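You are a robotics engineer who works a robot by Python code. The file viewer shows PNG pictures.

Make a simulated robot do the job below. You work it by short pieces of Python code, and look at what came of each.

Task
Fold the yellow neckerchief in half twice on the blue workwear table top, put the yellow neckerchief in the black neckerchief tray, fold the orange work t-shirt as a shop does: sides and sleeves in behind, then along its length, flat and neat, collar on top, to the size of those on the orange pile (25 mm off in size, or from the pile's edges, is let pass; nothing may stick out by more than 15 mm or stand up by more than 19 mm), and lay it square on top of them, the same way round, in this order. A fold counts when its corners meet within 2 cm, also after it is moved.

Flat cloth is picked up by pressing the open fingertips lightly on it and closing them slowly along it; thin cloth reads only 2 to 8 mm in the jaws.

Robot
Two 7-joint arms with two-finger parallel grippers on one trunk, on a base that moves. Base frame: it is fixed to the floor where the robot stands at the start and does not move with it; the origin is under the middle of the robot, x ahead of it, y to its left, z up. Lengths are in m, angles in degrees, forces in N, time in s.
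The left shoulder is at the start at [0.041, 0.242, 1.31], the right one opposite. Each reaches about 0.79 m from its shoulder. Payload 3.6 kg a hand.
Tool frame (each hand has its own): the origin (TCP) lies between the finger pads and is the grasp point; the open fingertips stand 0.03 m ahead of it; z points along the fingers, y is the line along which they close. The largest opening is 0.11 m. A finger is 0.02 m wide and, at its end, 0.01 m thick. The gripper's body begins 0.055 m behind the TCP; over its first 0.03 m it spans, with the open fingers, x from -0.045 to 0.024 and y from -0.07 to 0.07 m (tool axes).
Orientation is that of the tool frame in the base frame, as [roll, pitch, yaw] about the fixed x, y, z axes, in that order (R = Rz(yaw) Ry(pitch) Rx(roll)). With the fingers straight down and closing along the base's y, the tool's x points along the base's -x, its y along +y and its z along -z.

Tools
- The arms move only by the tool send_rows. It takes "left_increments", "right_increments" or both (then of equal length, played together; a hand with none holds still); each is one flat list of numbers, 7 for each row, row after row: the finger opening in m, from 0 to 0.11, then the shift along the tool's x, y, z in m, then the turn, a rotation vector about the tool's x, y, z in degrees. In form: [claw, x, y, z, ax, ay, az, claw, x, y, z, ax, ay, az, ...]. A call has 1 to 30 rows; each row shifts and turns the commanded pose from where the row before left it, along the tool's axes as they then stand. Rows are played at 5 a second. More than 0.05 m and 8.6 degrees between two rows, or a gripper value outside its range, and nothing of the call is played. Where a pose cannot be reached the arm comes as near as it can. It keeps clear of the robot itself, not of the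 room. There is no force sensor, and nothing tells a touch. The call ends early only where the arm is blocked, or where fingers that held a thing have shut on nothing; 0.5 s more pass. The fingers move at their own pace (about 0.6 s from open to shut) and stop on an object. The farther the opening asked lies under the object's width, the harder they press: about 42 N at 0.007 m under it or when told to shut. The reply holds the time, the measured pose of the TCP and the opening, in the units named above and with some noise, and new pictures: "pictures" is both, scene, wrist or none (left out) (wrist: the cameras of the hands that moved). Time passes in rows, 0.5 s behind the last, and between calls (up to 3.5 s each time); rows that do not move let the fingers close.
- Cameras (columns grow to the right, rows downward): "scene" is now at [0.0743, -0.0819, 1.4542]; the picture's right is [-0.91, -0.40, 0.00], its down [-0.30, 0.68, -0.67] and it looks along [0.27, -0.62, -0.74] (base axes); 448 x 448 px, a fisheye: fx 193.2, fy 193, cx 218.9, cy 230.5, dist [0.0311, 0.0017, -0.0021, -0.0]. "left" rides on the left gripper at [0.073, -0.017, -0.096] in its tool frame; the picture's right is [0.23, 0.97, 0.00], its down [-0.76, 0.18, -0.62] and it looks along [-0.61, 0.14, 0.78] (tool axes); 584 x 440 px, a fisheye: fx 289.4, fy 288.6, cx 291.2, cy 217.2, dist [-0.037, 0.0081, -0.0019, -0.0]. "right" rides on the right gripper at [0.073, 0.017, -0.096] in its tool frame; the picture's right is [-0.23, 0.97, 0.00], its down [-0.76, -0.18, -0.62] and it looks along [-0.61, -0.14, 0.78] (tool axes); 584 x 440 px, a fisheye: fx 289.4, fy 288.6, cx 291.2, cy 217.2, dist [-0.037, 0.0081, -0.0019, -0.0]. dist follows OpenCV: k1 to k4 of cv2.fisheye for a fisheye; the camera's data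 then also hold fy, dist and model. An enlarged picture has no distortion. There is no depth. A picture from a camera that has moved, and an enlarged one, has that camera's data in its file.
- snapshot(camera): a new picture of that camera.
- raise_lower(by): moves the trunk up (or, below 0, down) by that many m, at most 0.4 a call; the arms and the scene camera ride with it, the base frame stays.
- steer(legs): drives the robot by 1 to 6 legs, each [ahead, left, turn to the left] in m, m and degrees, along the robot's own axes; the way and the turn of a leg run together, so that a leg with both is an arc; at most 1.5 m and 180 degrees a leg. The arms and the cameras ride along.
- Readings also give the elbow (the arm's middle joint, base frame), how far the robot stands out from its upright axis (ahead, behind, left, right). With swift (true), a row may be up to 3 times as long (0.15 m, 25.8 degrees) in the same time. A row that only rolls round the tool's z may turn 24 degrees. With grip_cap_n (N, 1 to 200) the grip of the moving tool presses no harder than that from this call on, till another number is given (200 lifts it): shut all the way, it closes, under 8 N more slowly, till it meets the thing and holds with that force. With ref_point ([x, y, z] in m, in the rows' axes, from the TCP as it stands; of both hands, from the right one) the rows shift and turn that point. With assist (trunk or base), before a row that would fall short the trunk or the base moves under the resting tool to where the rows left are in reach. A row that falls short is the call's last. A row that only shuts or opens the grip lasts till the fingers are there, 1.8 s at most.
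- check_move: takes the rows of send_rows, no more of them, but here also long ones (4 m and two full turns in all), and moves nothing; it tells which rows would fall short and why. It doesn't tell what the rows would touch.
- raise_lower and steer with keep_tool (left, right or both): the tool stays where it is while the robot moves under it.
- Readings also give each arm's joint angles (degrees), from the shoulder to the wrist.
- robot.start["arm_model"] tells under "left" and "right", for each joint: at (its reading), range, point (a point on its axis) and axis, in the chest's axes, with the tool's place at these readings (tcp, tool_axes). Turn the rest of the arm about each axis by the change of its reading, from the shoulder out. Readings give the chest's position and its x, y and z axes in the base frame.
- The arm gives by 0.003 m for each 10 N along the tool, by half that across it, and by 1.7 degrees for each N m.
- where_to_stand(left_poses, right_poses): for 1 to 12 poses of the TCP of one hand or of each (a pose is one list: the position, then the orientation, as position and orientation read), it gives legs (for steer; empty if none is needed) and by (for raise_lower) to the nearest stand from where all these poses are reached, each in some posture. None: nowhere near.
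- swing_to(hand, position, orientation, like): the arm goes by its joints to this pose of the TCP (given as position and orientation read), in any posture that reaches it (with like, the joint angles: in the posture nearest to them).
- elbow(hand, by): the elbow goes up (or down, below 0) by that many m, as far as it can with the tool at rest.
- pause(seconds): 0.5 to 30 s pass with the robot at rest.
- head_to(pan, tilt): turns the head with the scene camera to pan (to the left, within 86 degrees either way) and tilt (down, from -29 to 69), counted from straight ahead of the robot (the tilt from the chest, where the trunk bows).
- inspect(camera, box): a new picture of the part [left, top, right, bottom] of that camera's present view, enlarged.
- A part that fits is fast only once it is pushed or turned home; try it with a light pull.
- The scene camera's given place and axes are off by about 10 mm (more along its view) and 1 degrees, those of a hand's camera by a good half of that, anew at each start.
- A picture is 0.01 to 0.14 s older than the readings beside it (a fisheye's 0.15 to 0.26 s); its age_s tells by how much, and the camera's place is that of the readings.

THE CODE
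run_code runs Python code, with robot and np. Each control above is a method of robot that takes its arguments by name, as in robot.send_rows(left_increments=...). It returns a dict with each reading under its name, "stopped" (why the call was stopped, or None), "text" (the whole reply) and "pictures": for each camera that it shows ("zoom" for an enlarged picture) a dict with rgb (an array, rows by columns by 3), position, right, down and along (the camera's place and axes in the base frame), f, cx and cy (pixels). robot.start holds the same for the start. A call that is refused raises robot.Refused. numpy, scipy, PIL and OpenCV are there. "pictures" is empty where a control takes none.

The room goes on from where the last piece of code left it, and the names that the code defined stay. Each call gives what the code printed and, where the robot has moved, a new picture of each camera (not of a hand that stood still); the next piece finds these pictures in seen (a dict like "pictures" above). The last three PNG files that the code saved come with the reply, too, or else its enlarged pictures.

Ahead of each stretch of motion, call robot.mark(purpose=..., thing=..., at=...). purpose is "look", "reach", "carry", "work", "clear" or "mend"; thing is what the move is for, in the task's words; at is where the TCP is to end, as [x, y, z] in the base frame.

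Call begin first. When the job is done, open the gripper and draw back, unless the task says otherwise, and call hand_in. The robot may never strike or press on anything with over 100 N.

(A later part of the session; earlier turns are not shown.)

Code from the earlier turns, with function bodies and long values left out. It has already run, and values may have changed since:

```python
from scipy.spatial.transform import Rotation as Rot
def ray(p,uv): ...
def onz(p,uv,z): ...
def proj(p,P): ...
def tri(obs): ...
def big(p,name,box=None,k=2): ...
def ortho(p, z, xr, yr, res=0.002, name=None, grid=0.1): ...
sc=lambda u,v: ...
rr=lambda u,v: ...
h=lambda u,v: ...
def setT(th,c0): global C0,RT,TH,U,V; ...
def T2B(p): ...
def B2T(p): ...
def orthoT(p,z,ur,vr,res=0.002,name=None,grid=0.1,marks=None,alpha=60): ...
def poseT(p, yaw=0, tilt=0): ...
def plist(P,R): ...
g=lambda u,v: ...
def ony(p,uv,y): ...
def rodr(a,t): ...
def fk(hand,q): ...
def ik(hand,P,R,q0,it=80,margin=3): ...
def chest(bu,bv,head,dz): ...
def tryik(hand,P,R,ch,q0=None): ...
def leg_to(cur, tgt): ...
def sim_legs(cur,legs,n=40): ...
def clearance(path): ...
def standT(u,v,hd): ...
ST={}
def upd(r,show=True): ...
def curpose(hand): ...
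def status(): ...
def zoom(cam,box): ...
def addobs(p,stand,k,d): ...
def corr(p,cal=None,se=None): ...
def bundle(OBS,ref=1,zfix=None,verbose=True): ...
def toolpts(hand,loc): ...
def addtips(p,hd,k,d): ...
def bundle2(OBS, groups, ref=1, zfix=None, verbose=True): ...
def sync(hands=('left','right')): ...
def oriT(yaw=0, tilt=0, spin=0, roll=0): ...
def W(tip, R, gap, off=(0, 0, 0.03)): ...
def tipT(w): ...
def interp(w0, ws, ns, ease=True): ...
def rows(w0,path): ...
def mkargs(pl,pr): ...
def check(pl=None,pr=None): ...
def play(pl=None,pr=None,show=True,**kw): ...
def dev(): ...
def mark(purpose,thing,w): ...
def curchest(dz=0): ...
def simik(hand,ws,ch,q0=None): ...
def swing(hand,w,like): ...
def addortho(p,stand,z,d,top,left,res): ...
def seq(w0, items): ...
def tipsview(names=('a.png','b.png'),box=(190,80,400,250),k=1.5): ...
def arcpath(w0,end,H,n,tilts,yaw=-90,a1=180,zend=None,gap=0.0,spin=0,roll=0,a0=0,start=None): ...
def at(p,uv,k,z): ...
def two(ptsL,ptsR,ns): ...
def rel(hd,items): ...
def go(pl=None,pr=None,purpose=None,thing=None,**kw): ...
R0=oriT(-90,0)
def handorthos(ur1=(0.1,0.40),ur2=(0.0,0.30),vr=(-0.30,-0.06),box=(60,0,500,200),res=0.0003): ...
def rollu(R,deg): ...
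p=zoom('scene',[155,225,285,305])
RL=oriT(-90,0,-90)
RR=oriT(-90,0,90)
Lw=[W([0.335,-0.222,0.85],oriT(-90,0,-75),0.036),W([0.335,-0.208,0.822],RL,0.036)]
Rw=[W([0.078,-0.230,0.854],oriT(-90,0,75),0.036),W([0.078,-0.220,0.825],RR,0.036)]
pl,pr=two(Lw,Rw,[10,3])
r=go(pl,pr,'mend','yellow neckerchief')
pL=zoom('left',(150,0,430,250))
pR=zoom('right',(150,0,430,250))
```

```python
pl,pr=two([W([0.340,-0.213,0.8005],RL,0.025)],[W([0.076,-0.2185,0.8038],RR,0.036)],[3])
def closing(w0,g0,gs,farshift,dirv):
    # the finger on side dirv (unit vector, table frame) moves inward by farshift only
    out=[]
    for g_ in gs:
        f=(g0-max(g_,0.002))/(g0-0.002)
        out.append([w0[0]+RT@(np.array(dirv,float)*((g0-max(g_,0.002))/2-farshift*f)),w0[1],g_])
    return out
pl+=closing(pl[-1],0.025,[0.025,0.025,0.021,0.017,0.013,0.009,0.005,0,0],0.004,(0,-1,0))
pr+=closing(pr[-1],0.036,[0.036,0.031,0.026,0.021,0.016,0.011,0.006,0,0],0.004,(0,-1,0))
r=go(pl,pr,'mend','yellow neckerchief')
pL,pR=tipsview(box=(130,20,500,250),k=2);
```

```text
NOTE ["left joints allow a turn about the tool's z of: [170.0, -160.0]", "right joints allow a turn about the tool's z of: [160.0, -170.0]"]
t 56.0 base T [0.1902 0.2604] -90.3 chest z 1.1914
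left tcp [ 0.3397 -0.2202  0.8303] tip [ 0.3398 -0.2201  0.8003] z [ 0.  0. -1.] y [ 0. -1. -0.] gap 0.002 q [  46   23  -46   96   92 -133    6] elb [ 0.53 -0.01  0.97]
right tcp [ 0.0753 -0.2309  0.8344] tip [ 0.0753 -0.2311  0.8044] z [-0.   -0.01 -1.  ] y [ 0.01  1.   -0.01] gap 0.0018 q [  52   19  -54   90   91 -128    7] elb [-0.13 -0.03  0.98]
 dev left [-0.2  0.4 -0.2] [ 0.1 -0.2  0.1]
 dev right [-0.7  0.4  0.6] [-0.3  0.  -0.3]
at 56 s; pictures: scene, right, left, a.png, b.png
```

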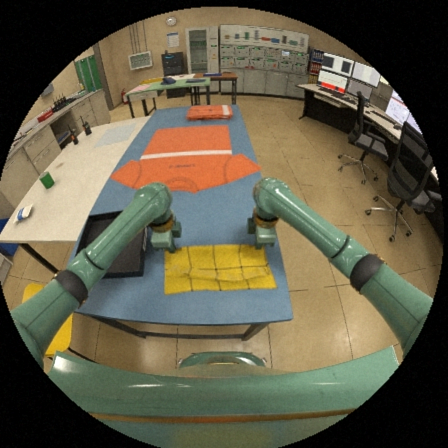

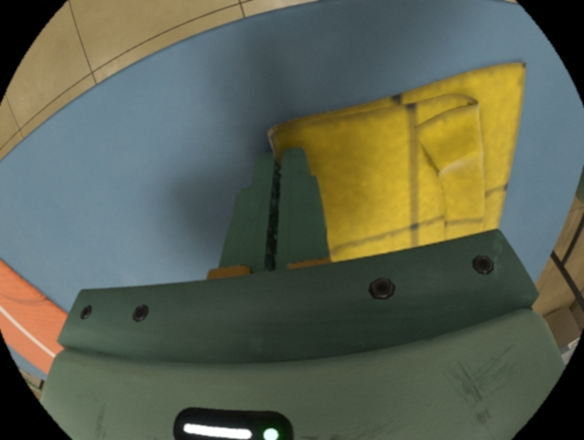

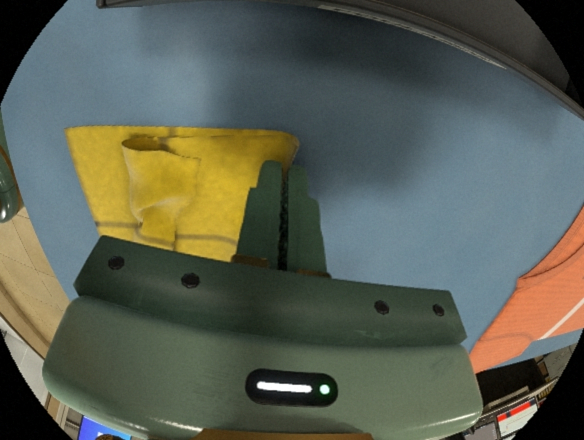

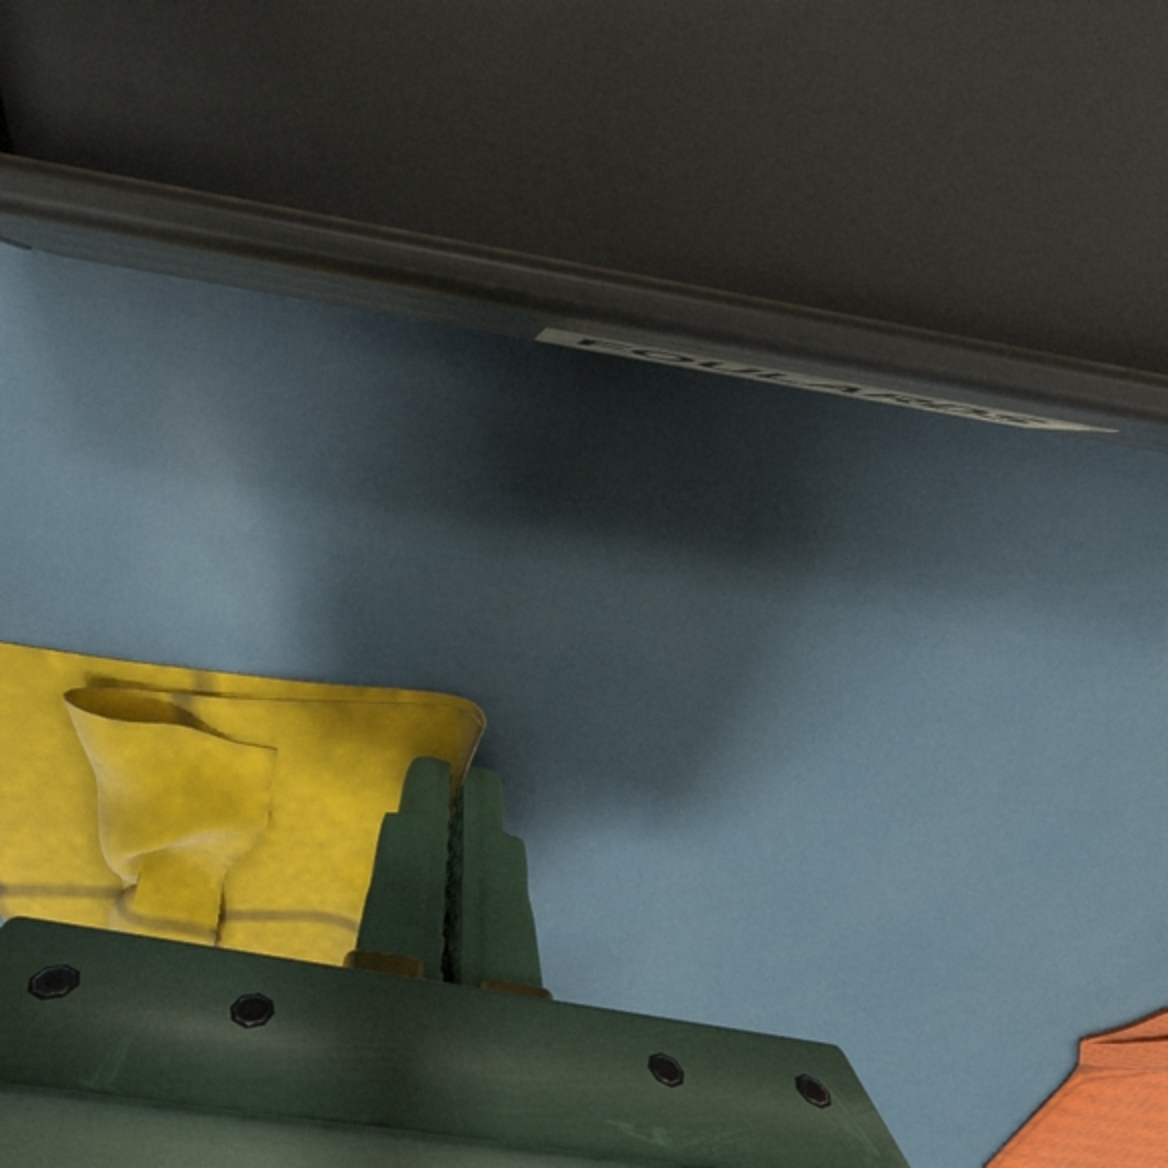

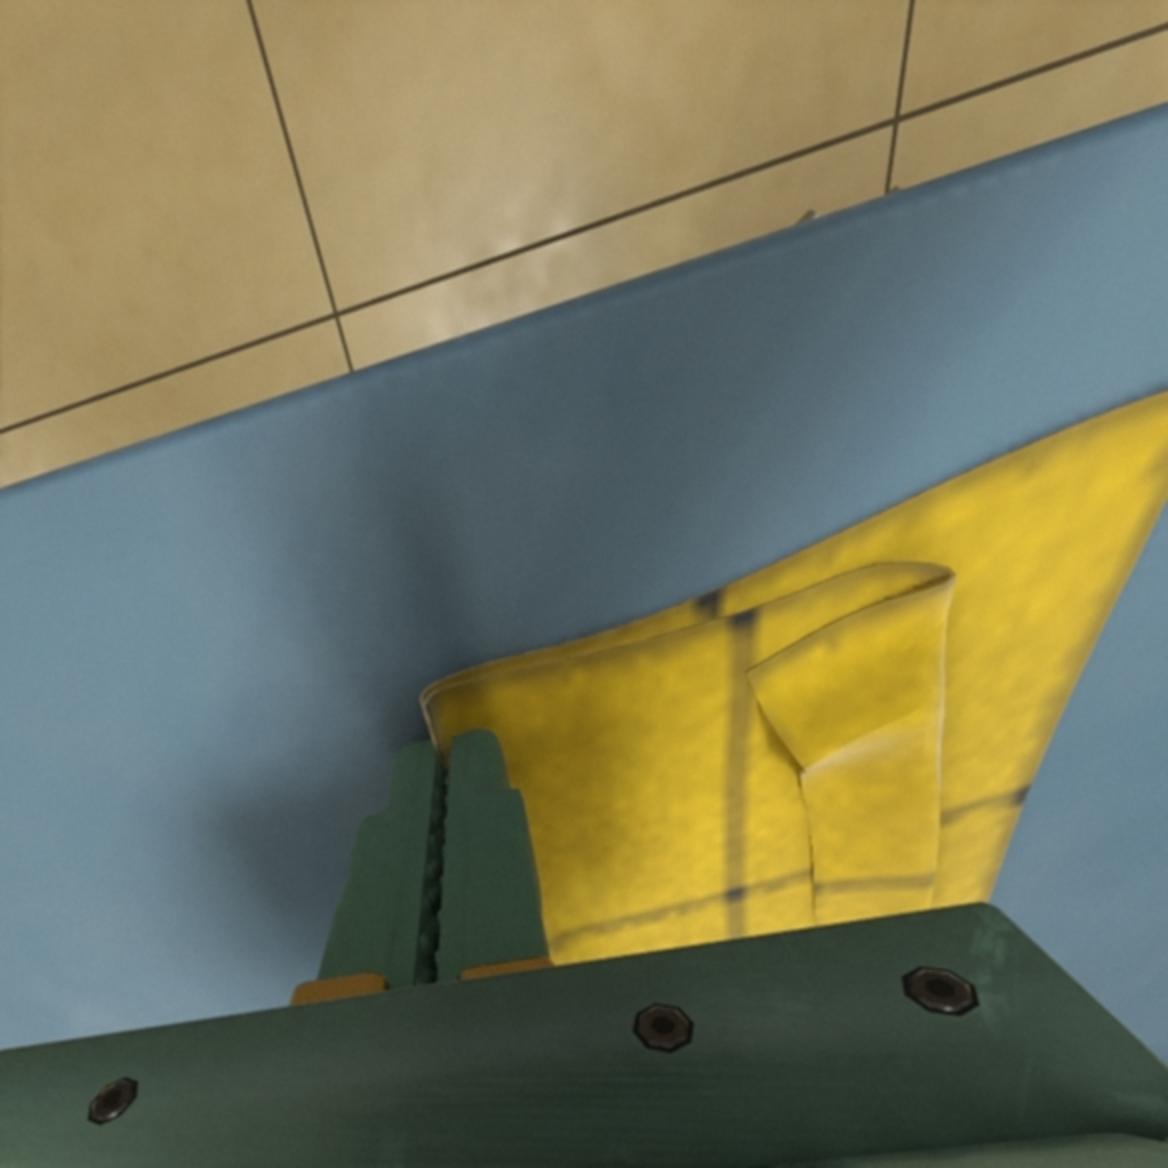

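```python
Lw=[W([0.340,-0.225,0.86],RL,0),W([0.340,-0.27,0.96],oriT(-90,5,-90),0),W([0.340,-0.325,0.985],oriT(-90,8,-90),0)]
Rw=[W([0.076,-0.233,0.864],RR,0),W([0.0755,-0.273,0.964],oriT(-90,5,90),0),W([0.0755,-0.325,0.989],oriT(-90,8,90),0)]
pl,pr=two(Lw,Rw,[3,4,4])
r=go(pl,pr,'mend','yellow neckerchief')
p=zoom('scene',[140,150,300,300]);big(p,'c.png',None,2.5)
tipsview(box=(130,0,470,250),k=1.5);
```

```text
NOTE ["left joints allow a turn about the tool's z of: [190.0, -170.0]", "right joints allow a turn about the tool's z of: [170.0, -190.0]"]
t 58.8 base T [0.1902 0.2604] -90.3 chest z 1.1902
left tcp [ 0.3397 -0.321   1.0142] tip [ 0.3397 -0.3251  0.9845] z [ 0.   -0.14 -0.99] y [ 0.   -0.99  0.14] gap 0.002 q [  77   22  -53   84  113 -140   12] elb [ 0.53 -0.1   1.1 ]
right tcp [ 0.0748 -0.3196  1.0199] tip [ 0.0749 -0.3239  0.9902] z [ 0.   -0.14 -0.99] y [ 0.01  0.99 -0.14] gap 0.0018 q [  80   17  -56   80  112 -139   13] elb [-0.12 -0.11  1.11]
 dev left [-0.3 -0.1 -0.5] [0.2 0.  0.1]
 dev right [-0.6  1.1  1.2] [-0.2 -0.2 -0.4]
at 60 s; pictures: scene, right, left, c.png, a.png, b.png
```

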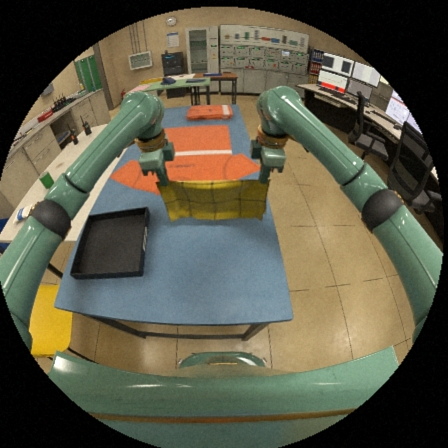

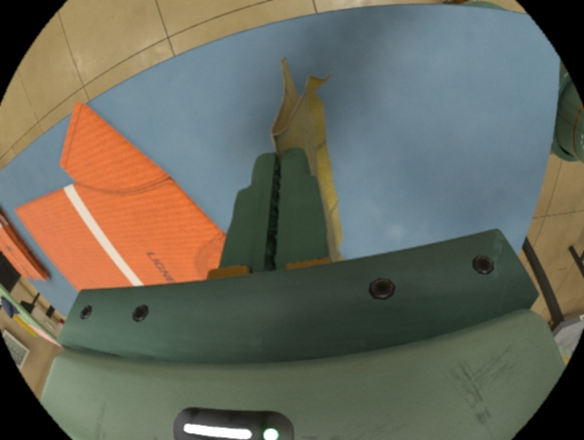

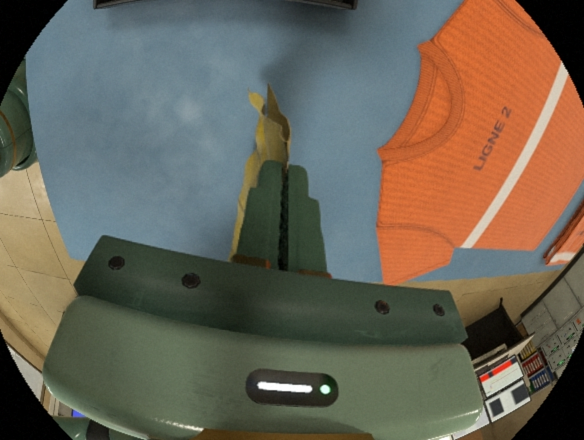

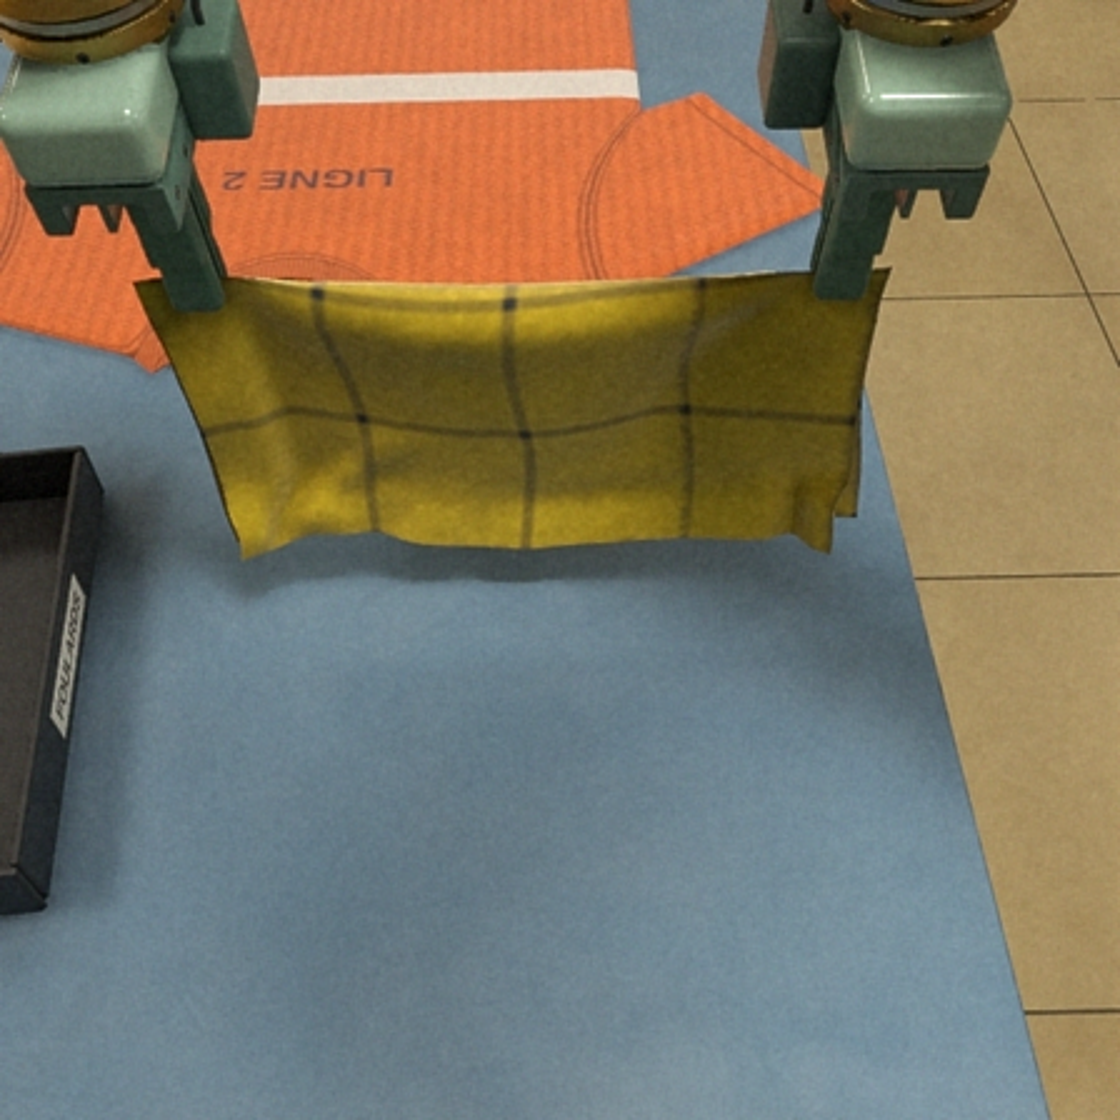

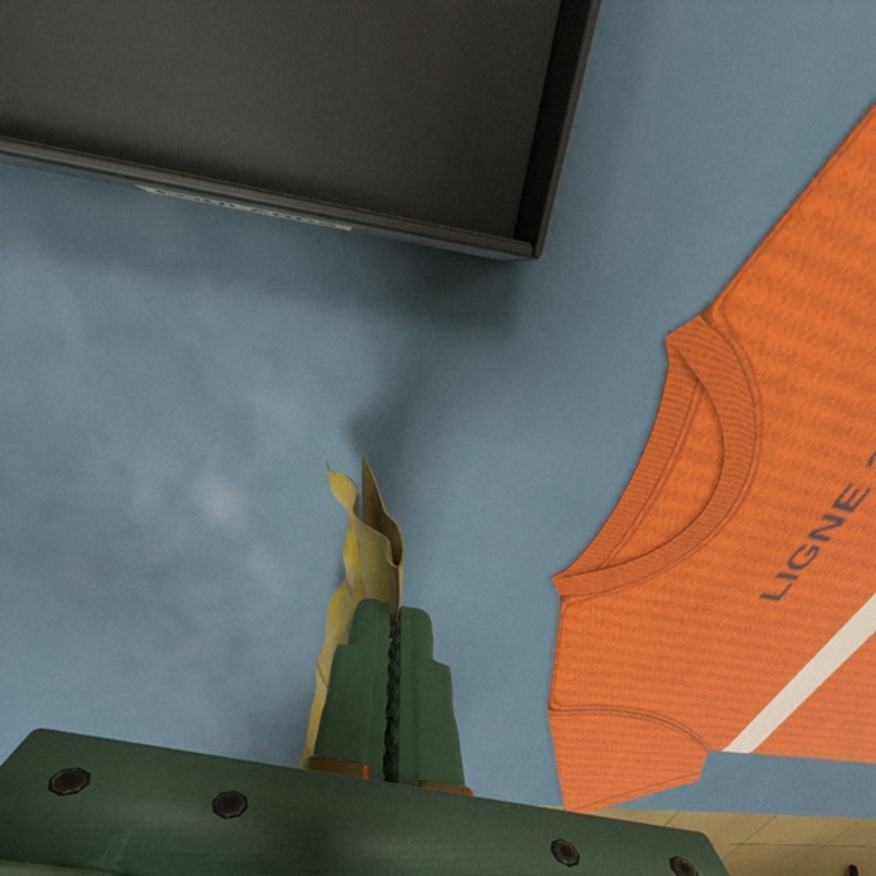

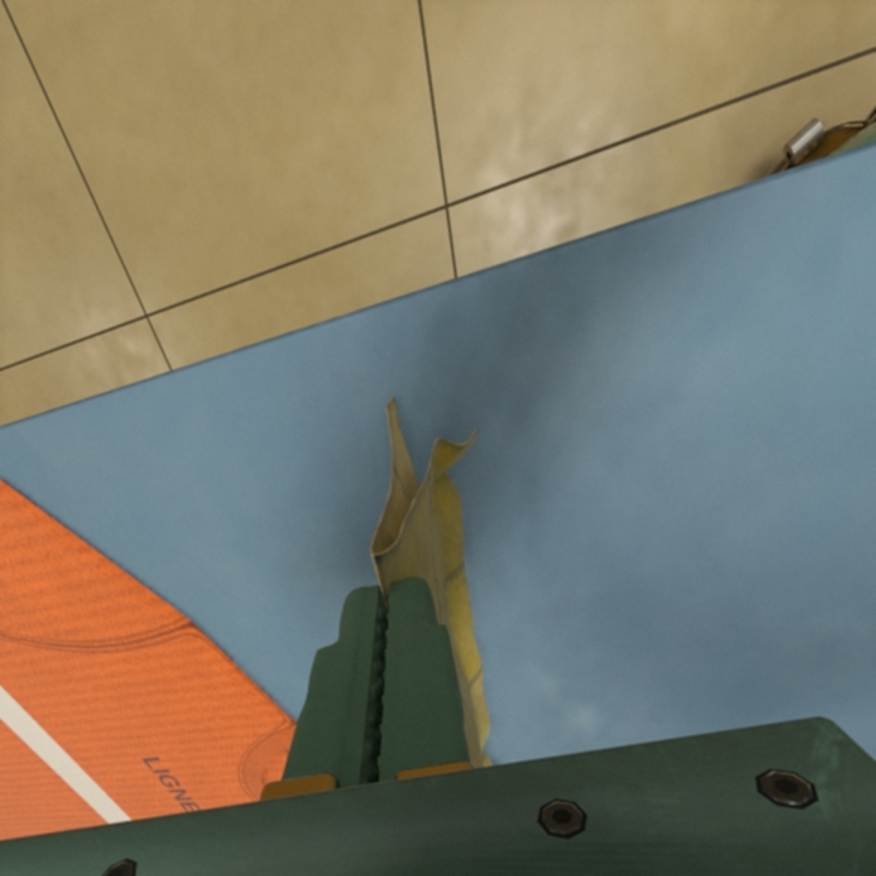

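```python
def pair(key,uL,uR,dz=0.004,yaw=-90,gap=0):
    return [W([uL,v_,z_],oriT(yaw,t_,-90),gap) for v_,z_,t_ in key],[W([uR,v_,z_+dz],oriT(yaw,t_,90),gap) for v_,z_,t_ in key]
Lw,Rw=pair([(-0.105,0.965,0)],0.340,0.0755)
pl,pr=two(Lw,Rw,[8]);pl+=[pl[-1]];pr+=[pr[-1]]
Lw,Rw=pair([(-0.145,0.938,-3),(-0.185,0.90,-8),(-0.245,0.845,-15),(-0.288,0.808,-20)],0.340,0.0755)
pl+=interp(pl[-1],Lw,[3,3,4,4]);pr+=interp(pr[-1],Rw,[3,3,4,4])
r=go(pl,pr,'work','yellow neckerchief')
if r:
  p=zoom('scene',[155,215,285,305]);orthoT([corr(p)],0.798,(-0.0,0.40),(-0.33,-0.08),0.0004,'c.png',grid=0.05);
  tipsview(box=(20,0,560,250),k=2);
```

```text
NOTE ["left joints allow a turn about the tool's z of: [160.0, -190.0]", "right joints allow a turn about the tool's z of: [190.0, -150.0]"]
t 65.1 base T [0.1902 0.2604] -90.3 chest z 1.191
left tcp [ 0.3401 -0.2981  0.8361] tip [ 0.3403 -0.2877  0.808 ] z [ 0.    0.35 -0.94] y [-0.   -0.94 -0.35] gap 0.002 q [  69    8  -55   42  107 -132  -14] elb [ 0.45 -0.1   1.05]
right tcp [ 0.0749 -0.298   0.8412] tip [ 0.075  -0.2879  0.8129] z [ 0.    0.34 -0.94] y [0.01 0.94 0.34] gap 0.0018 q [  71    2  -57   37  105 -129  -15] elb [-0.04 -0.1   1.06]
 dev left [ 0.3  0.3 -0. ] [ 0.3 -0.2 -0.2]
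 dev right [-0.5  0.1  0.9] [-0.4  0.  -0.4]
at 65 s; pictures: scene, right, left, c.png, a.png, b.png
```

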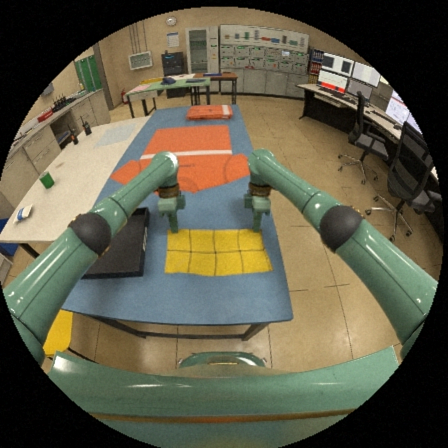

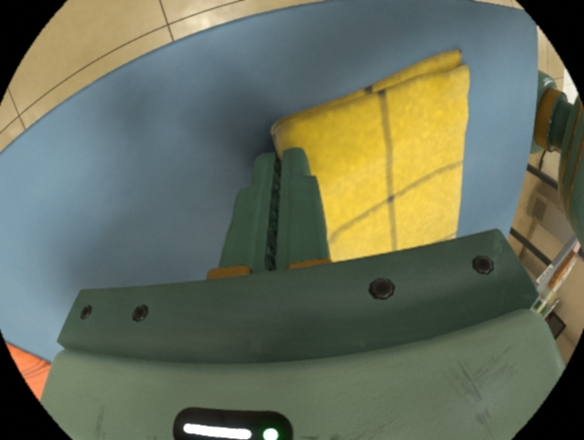

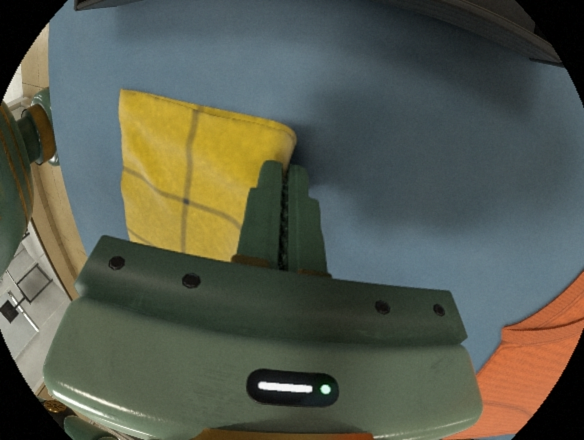

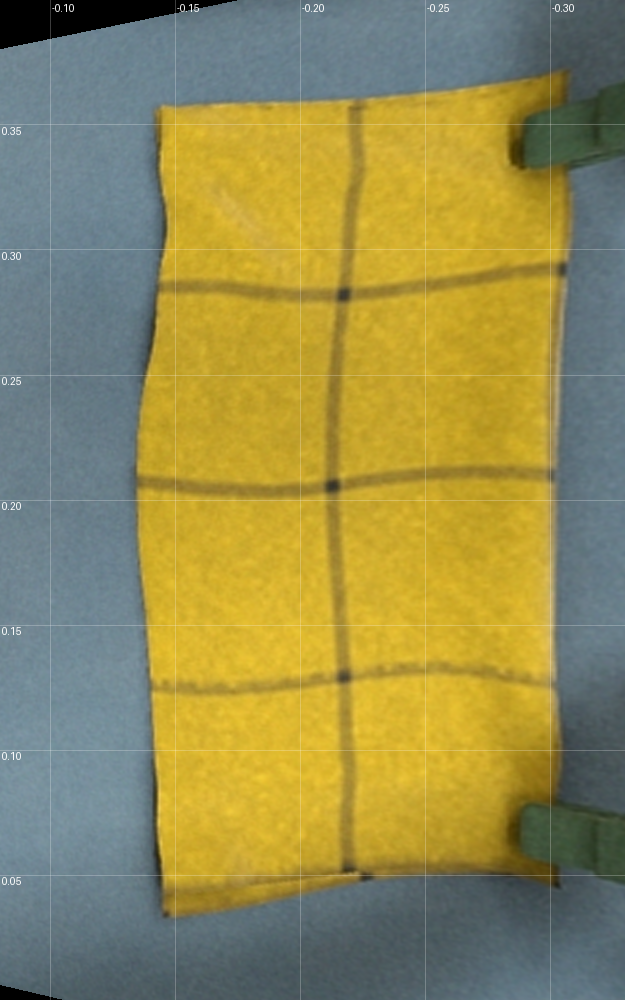

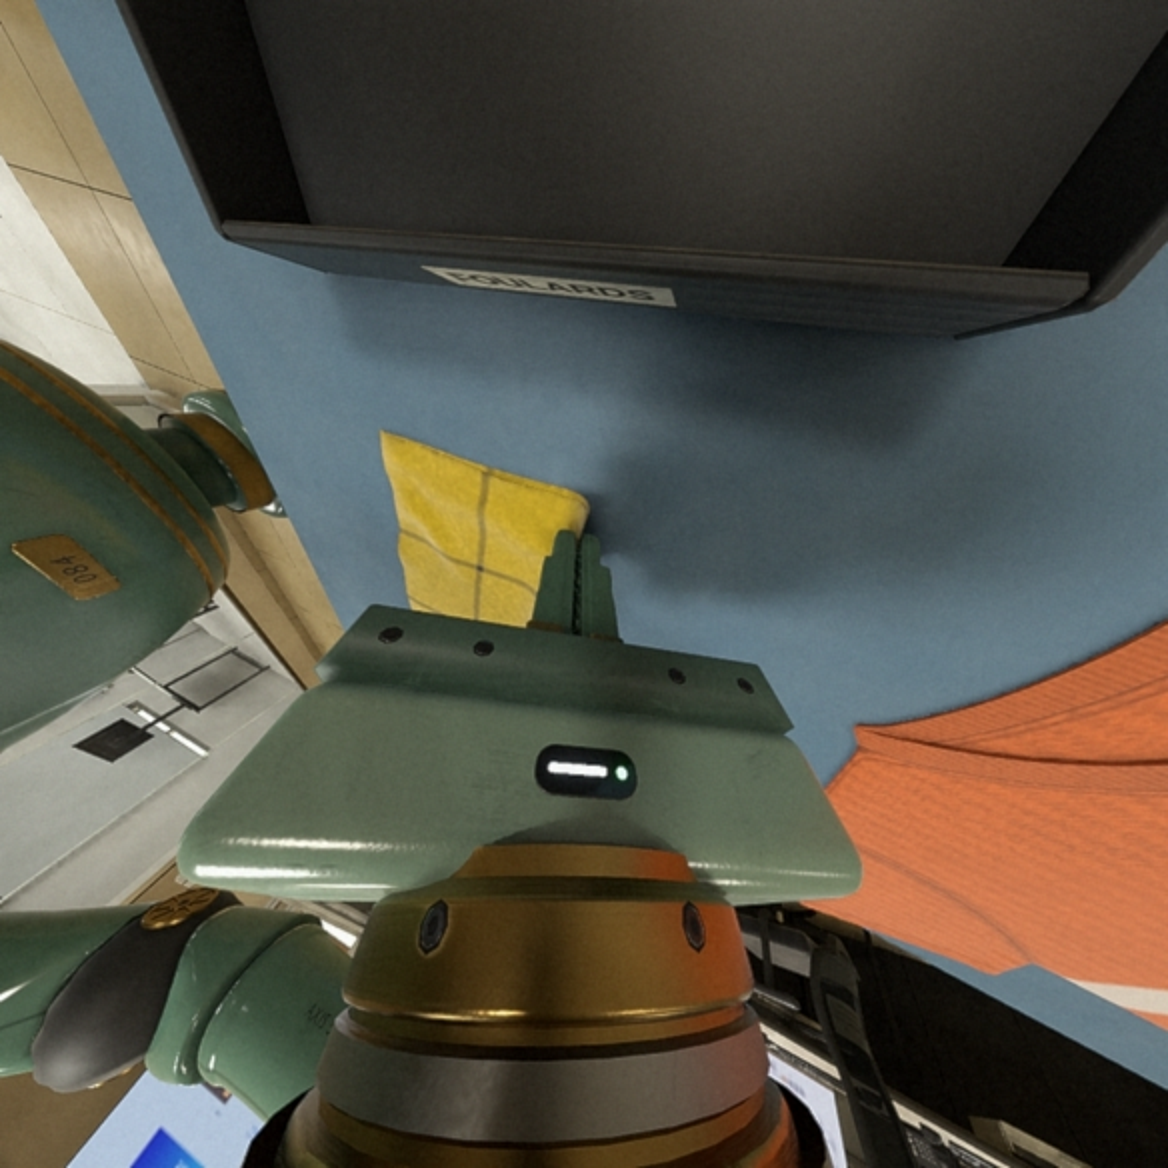

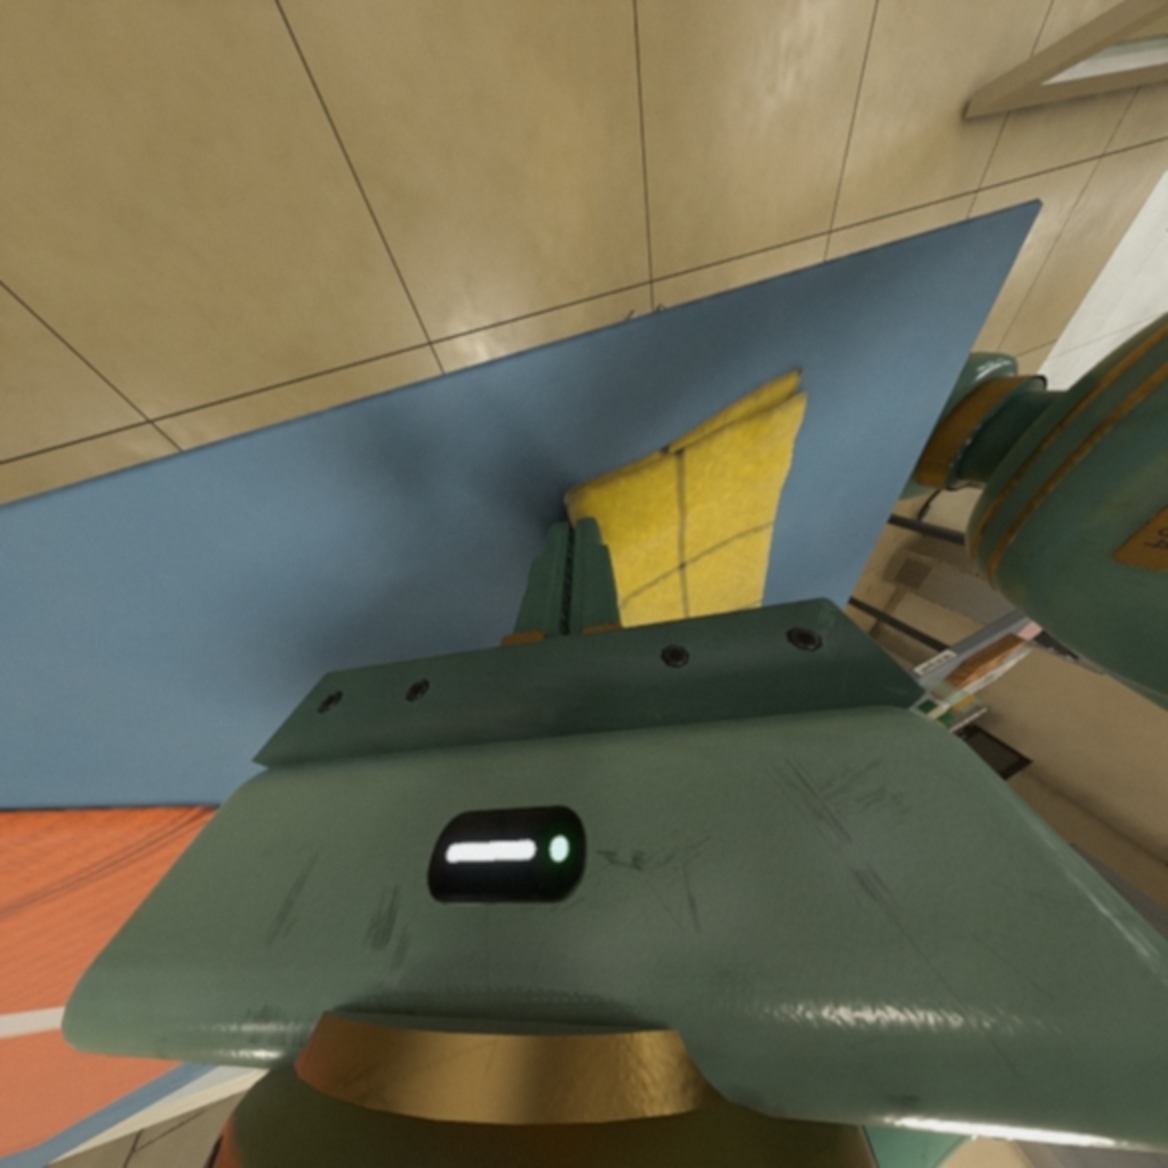

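```python
it=[((0,0,0),0.012),((0,-0.002,0.002),0.022),((0,-0.010,0.014),0.028),((0,-0.02,0.04),0.034)]
pl=rel('left',it);pr=rel('right',it)
pl+=interp(pl[-1],[W([0.30,-0.26,0.90],oriT(-90,-8,-90),0.036),W([0.262,-0.17,0.92],RL,0.036)],[3,5])
pr+=interp(pr[-1],[W([0.09,-0.26,0.904],oriT(-90,-8,90),0.036),W([0.118,-0.17,0.924],RR,0.036)],[3,5])
r=go(pl,pr,'clear','yellow neckerchief')
if r:
  p=zoom('scene',[155,215,285,305]);orthoT([corr(p)],0.798,(-0.0,0.40),(-0.33,-0.08),0.0004,'c.png',grid=0.05);
  tL=zoom('left',[0,20,200,330]);big(tL,'a.png',None,2);tR=zoom('right',[384,20,584,330]);big(tR,'b.png',None,2)
```

```text
NOTE ["left joints allow a turn about the tool's z of: [230.0, -150.0]", "right joints allow a turn about the tool's z of: [150.0, -230.0]"]
t 69.0 base T [0.1902 0.2604] -90.3 chest z 1.1908
left tcp [ 0.262  -0.1706  0.9502] tip [ 0.262  -0.1705  0.9202] z [ 0.  0. -1.] y [ 0. -1. -0.] gap 0.037 q [  72   23  -68  109  122 -137   41] elb [ 0.53 -0.09  1.06]
right tcp [ 0.1177 -0.1699  0.9546] tip [ 0.1175 -0.1699  0.9246] z [-0. -0. -1.] y [-0.  1. -0.] gap 0.0368 q [  74   23  -70  109  122 -135   39] elb [-0.15 -0.09  1.07]
 dev left [ 0.  -0.5  0.2] [ 0.1 -0.1  0.2]
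 dev right [-0.5  0.1  0.6] [-0.1  0.2  0. ]
at 69 s; pictures: scene, right, left, c.png, a.png, b.png
```

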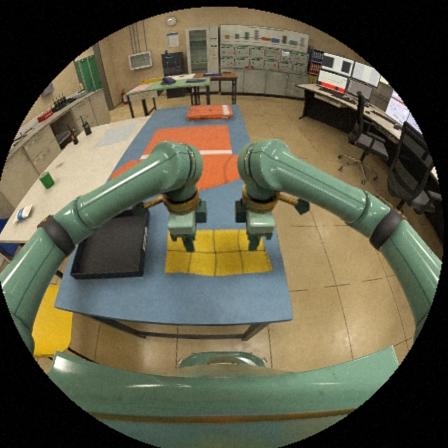

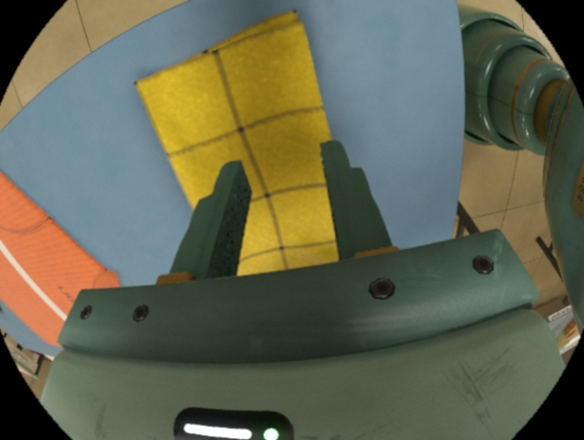

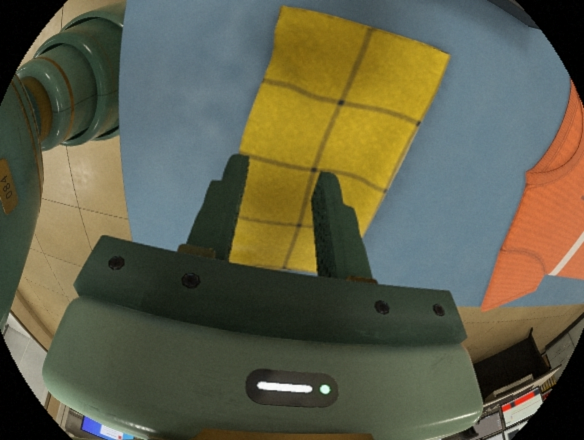

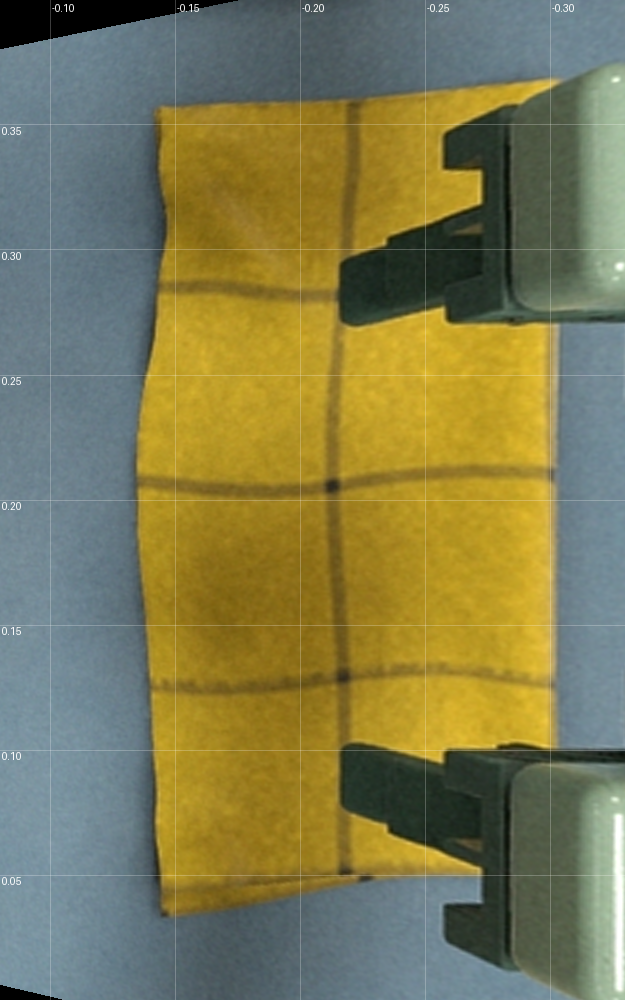

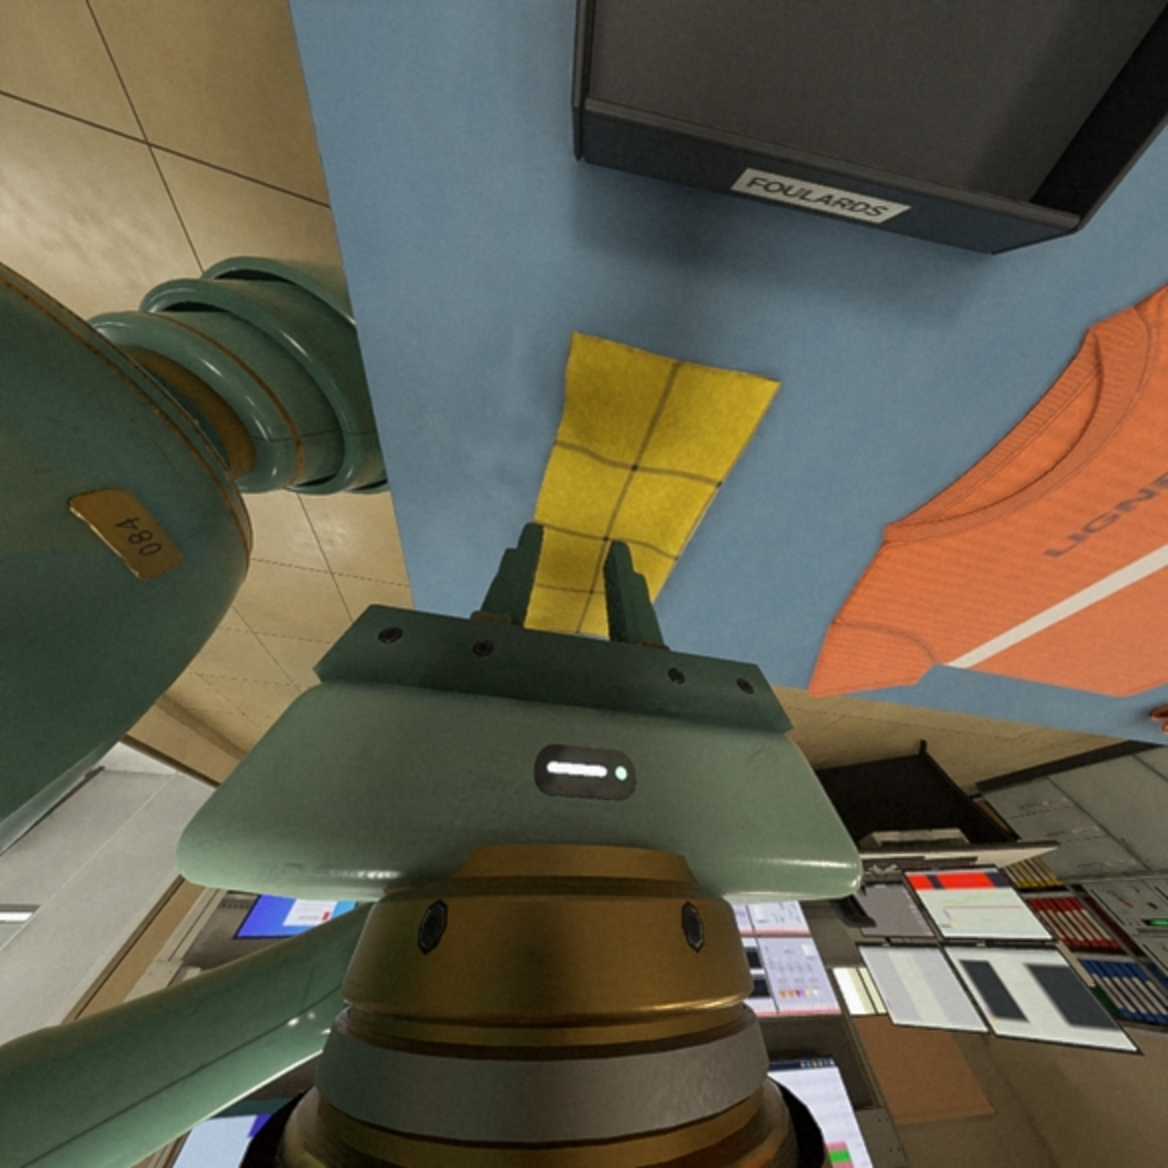

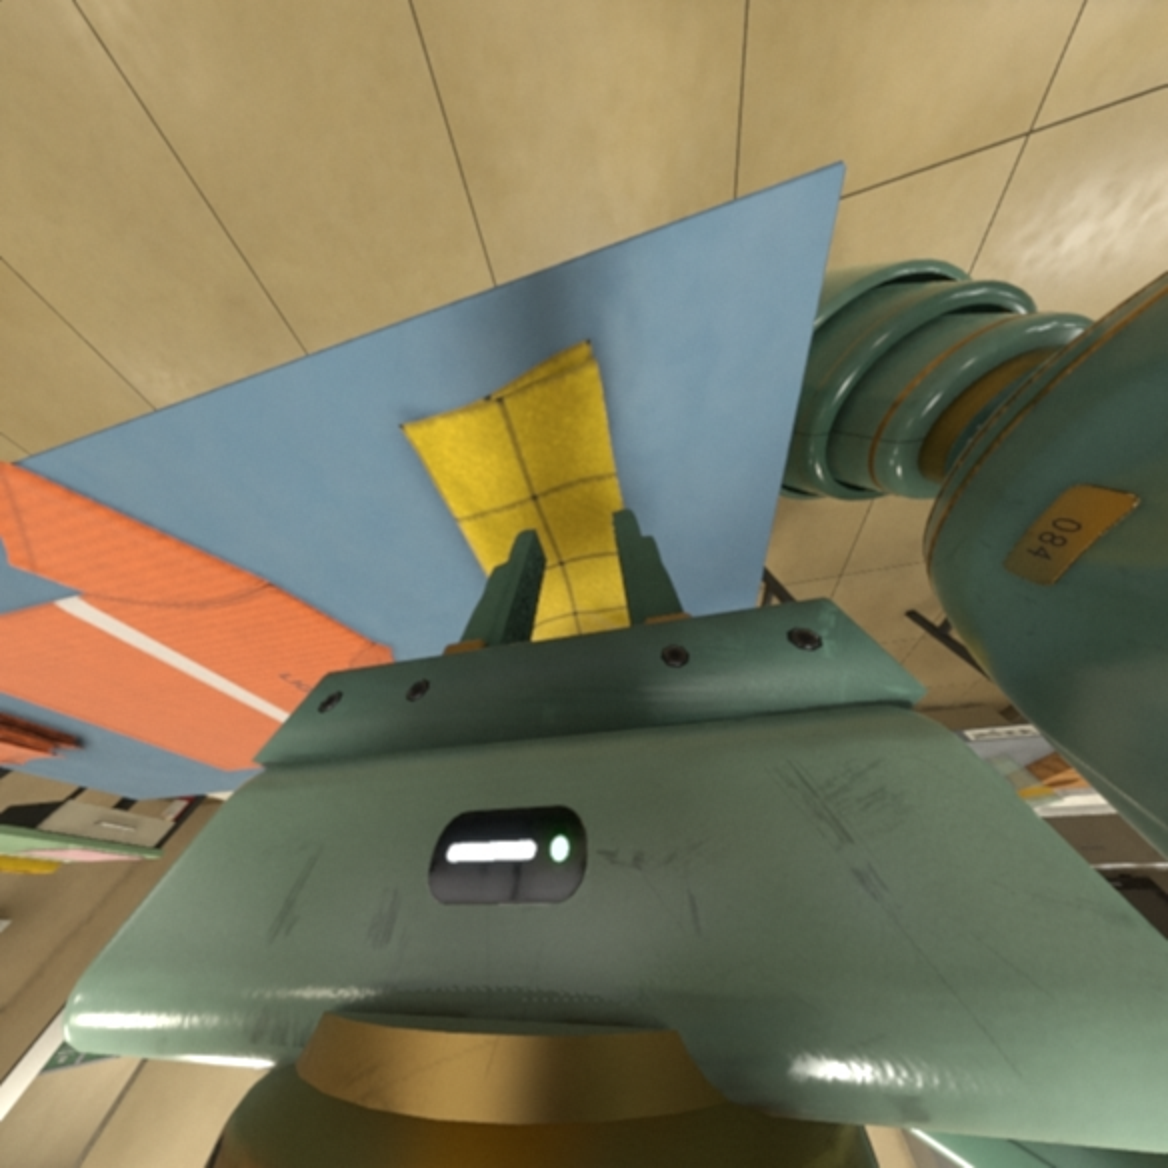

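```python
def torob(P):
    b=ST['robot x, y, heading'];return Rot.from_euler('z',-b[2],degrees=True).apply(np.array(P)-[b[0],b[1],0])
for a,b_ in[((342,428),(828,432)),((298,437),(878,440)),((255,443),(922,446)),((125,532),(1072,533)),((165,572),(1030,577)),((85,492),(1115,487))]:
    X,e=tri([(corr(tL),h(*a)),(corr(tR),h(*b_))]);print(torob(X),e)
cur=ST['robot x, y, heading']
for mid in[(-0.22,0.30,-55),(-0.25,0.27,-50),(-0.27,0.25,-45),(-0.28,0.28,-45)]:
    m=standT(*mid);t_=standT(-0.235,-0.222,0);L1=leg_to(cur,m);L2=leg_to(m,t_);pa=sim_legs(cur,[L1,L2]);c=clearance(pa);print(mid,np.round(L1,3),np.round(L2,3),np.round(c[::6],3),c.min())
```

```text
[0.0987 0.0036 0.6149] [0.0002 0.0002]
[0.0915 0.0029 0.6843] [0.0018 0.0018]
[0.0826 0.0025 0.7281] [0.0012 0.0012]
[0.1503 0.0006 0.8987] [0.001 0.001]
[0.2001 0.0014 0.9266] [0.0012 0.0012]
[ 0.0885 -0.0013  0.8639] [0.0006 0.0006]
(-0.22, 0.3, -55) [-0.163 -0.386 35.3  ] [ 0.237 -0.488 55.   ] [0.058 0.068 0.079 0.094 0.111 0.132 0.155 0.15  0.12  0.092 0.069 0.051
 0.04  0.031] 0.030004415210619875
(-0.25, 0.27, -50) [-0.162 -0.419 40.3  ] [ 0.229 -0.454 50.   ] [0.057 0.065 0.075 0.088 0.106 0.126 0.15  0.147 0.118 0.092 0.07  0.053
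 0.041 0.032] 0.030005374450949644
(-0.27, 0.25, -45) [-0.17  -0.441 45.3  ] [ 0.219 -0.434 45.   ] [0.057 0.064 0.073 0.087 0.104 0.125 0.149 0.147 0.119 0.094 0.072 0.055
 0.042 0.032] 0.030006930025223158
(-0.28, 0.28, -45) [-0.202 -0.439 45.3  ] [ 0.24  -0.458 45.   ] [0.058 0.07  0.083 0.101 0.123 0.148 0.176 0.174 0.141 0.111 0.085 0.062
 0.046 0.032] 0.030006932174252772
at 69 s; pictures: none, as the robot has not moved
```

```python
m=standT(-0.25,0.27,-50);t_=standT(-0.228,-0.222,0);L1=leg_to(cur,m);L2=leg_to(m,t_)
robot.mark(purpose='reach',thing='yellow neckerchief',at=[float(x) for x in T2B([0.2,-0.15,0.95])])
r=upd(robot.steer(legs=[L1,L2]));sync();print(r['text'].split('\n')[-1])
p=zoom('scene',[140,150,310,310]);big(p,'c.png',None,2.5)
pL=zoom('left',[100,0,480,270]);pR=zoom('right',[100,0,480,270])
orthoT([corr(pL)],0.798,(0.0,0.40),(-0.33,-0.08),0.0004,'a.png',grid=0.05);orthoT([corr(pR)],0.802,(0.0,0.40),(-0.33,-0.08),0.0004,'b.png',grid=0.05)
```

```text
t 75.6 base T [-0.2359 -0.231 ] -0.7 chest z 1.1909
left tcp [ 0.1898 -0.1594  0.9507] tip [ 0.1897 -0.1594  0.9207] z [-0.  0. -1.] y [ 1. -0. -0.] gap 0.037 q [  72   23  -68  109  122 -137   41] elb [0.11 0.11 1.06]
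right tcp [ 0.1885 -0.3035  0.9547] tip [ 0.1886 -0.3036  0.9247] z [ 0. -0. -1.] y [-1.    0.01 -0.  ] gap 0.0368 q [  74   23  -70  109  122 -135   39] elb [ 0.1  -0.57  1.07]
head pan, tilt: [0.0, 52.1]
at 76 s; pictures: scene, right, left, c.png, a.png, b.png
```

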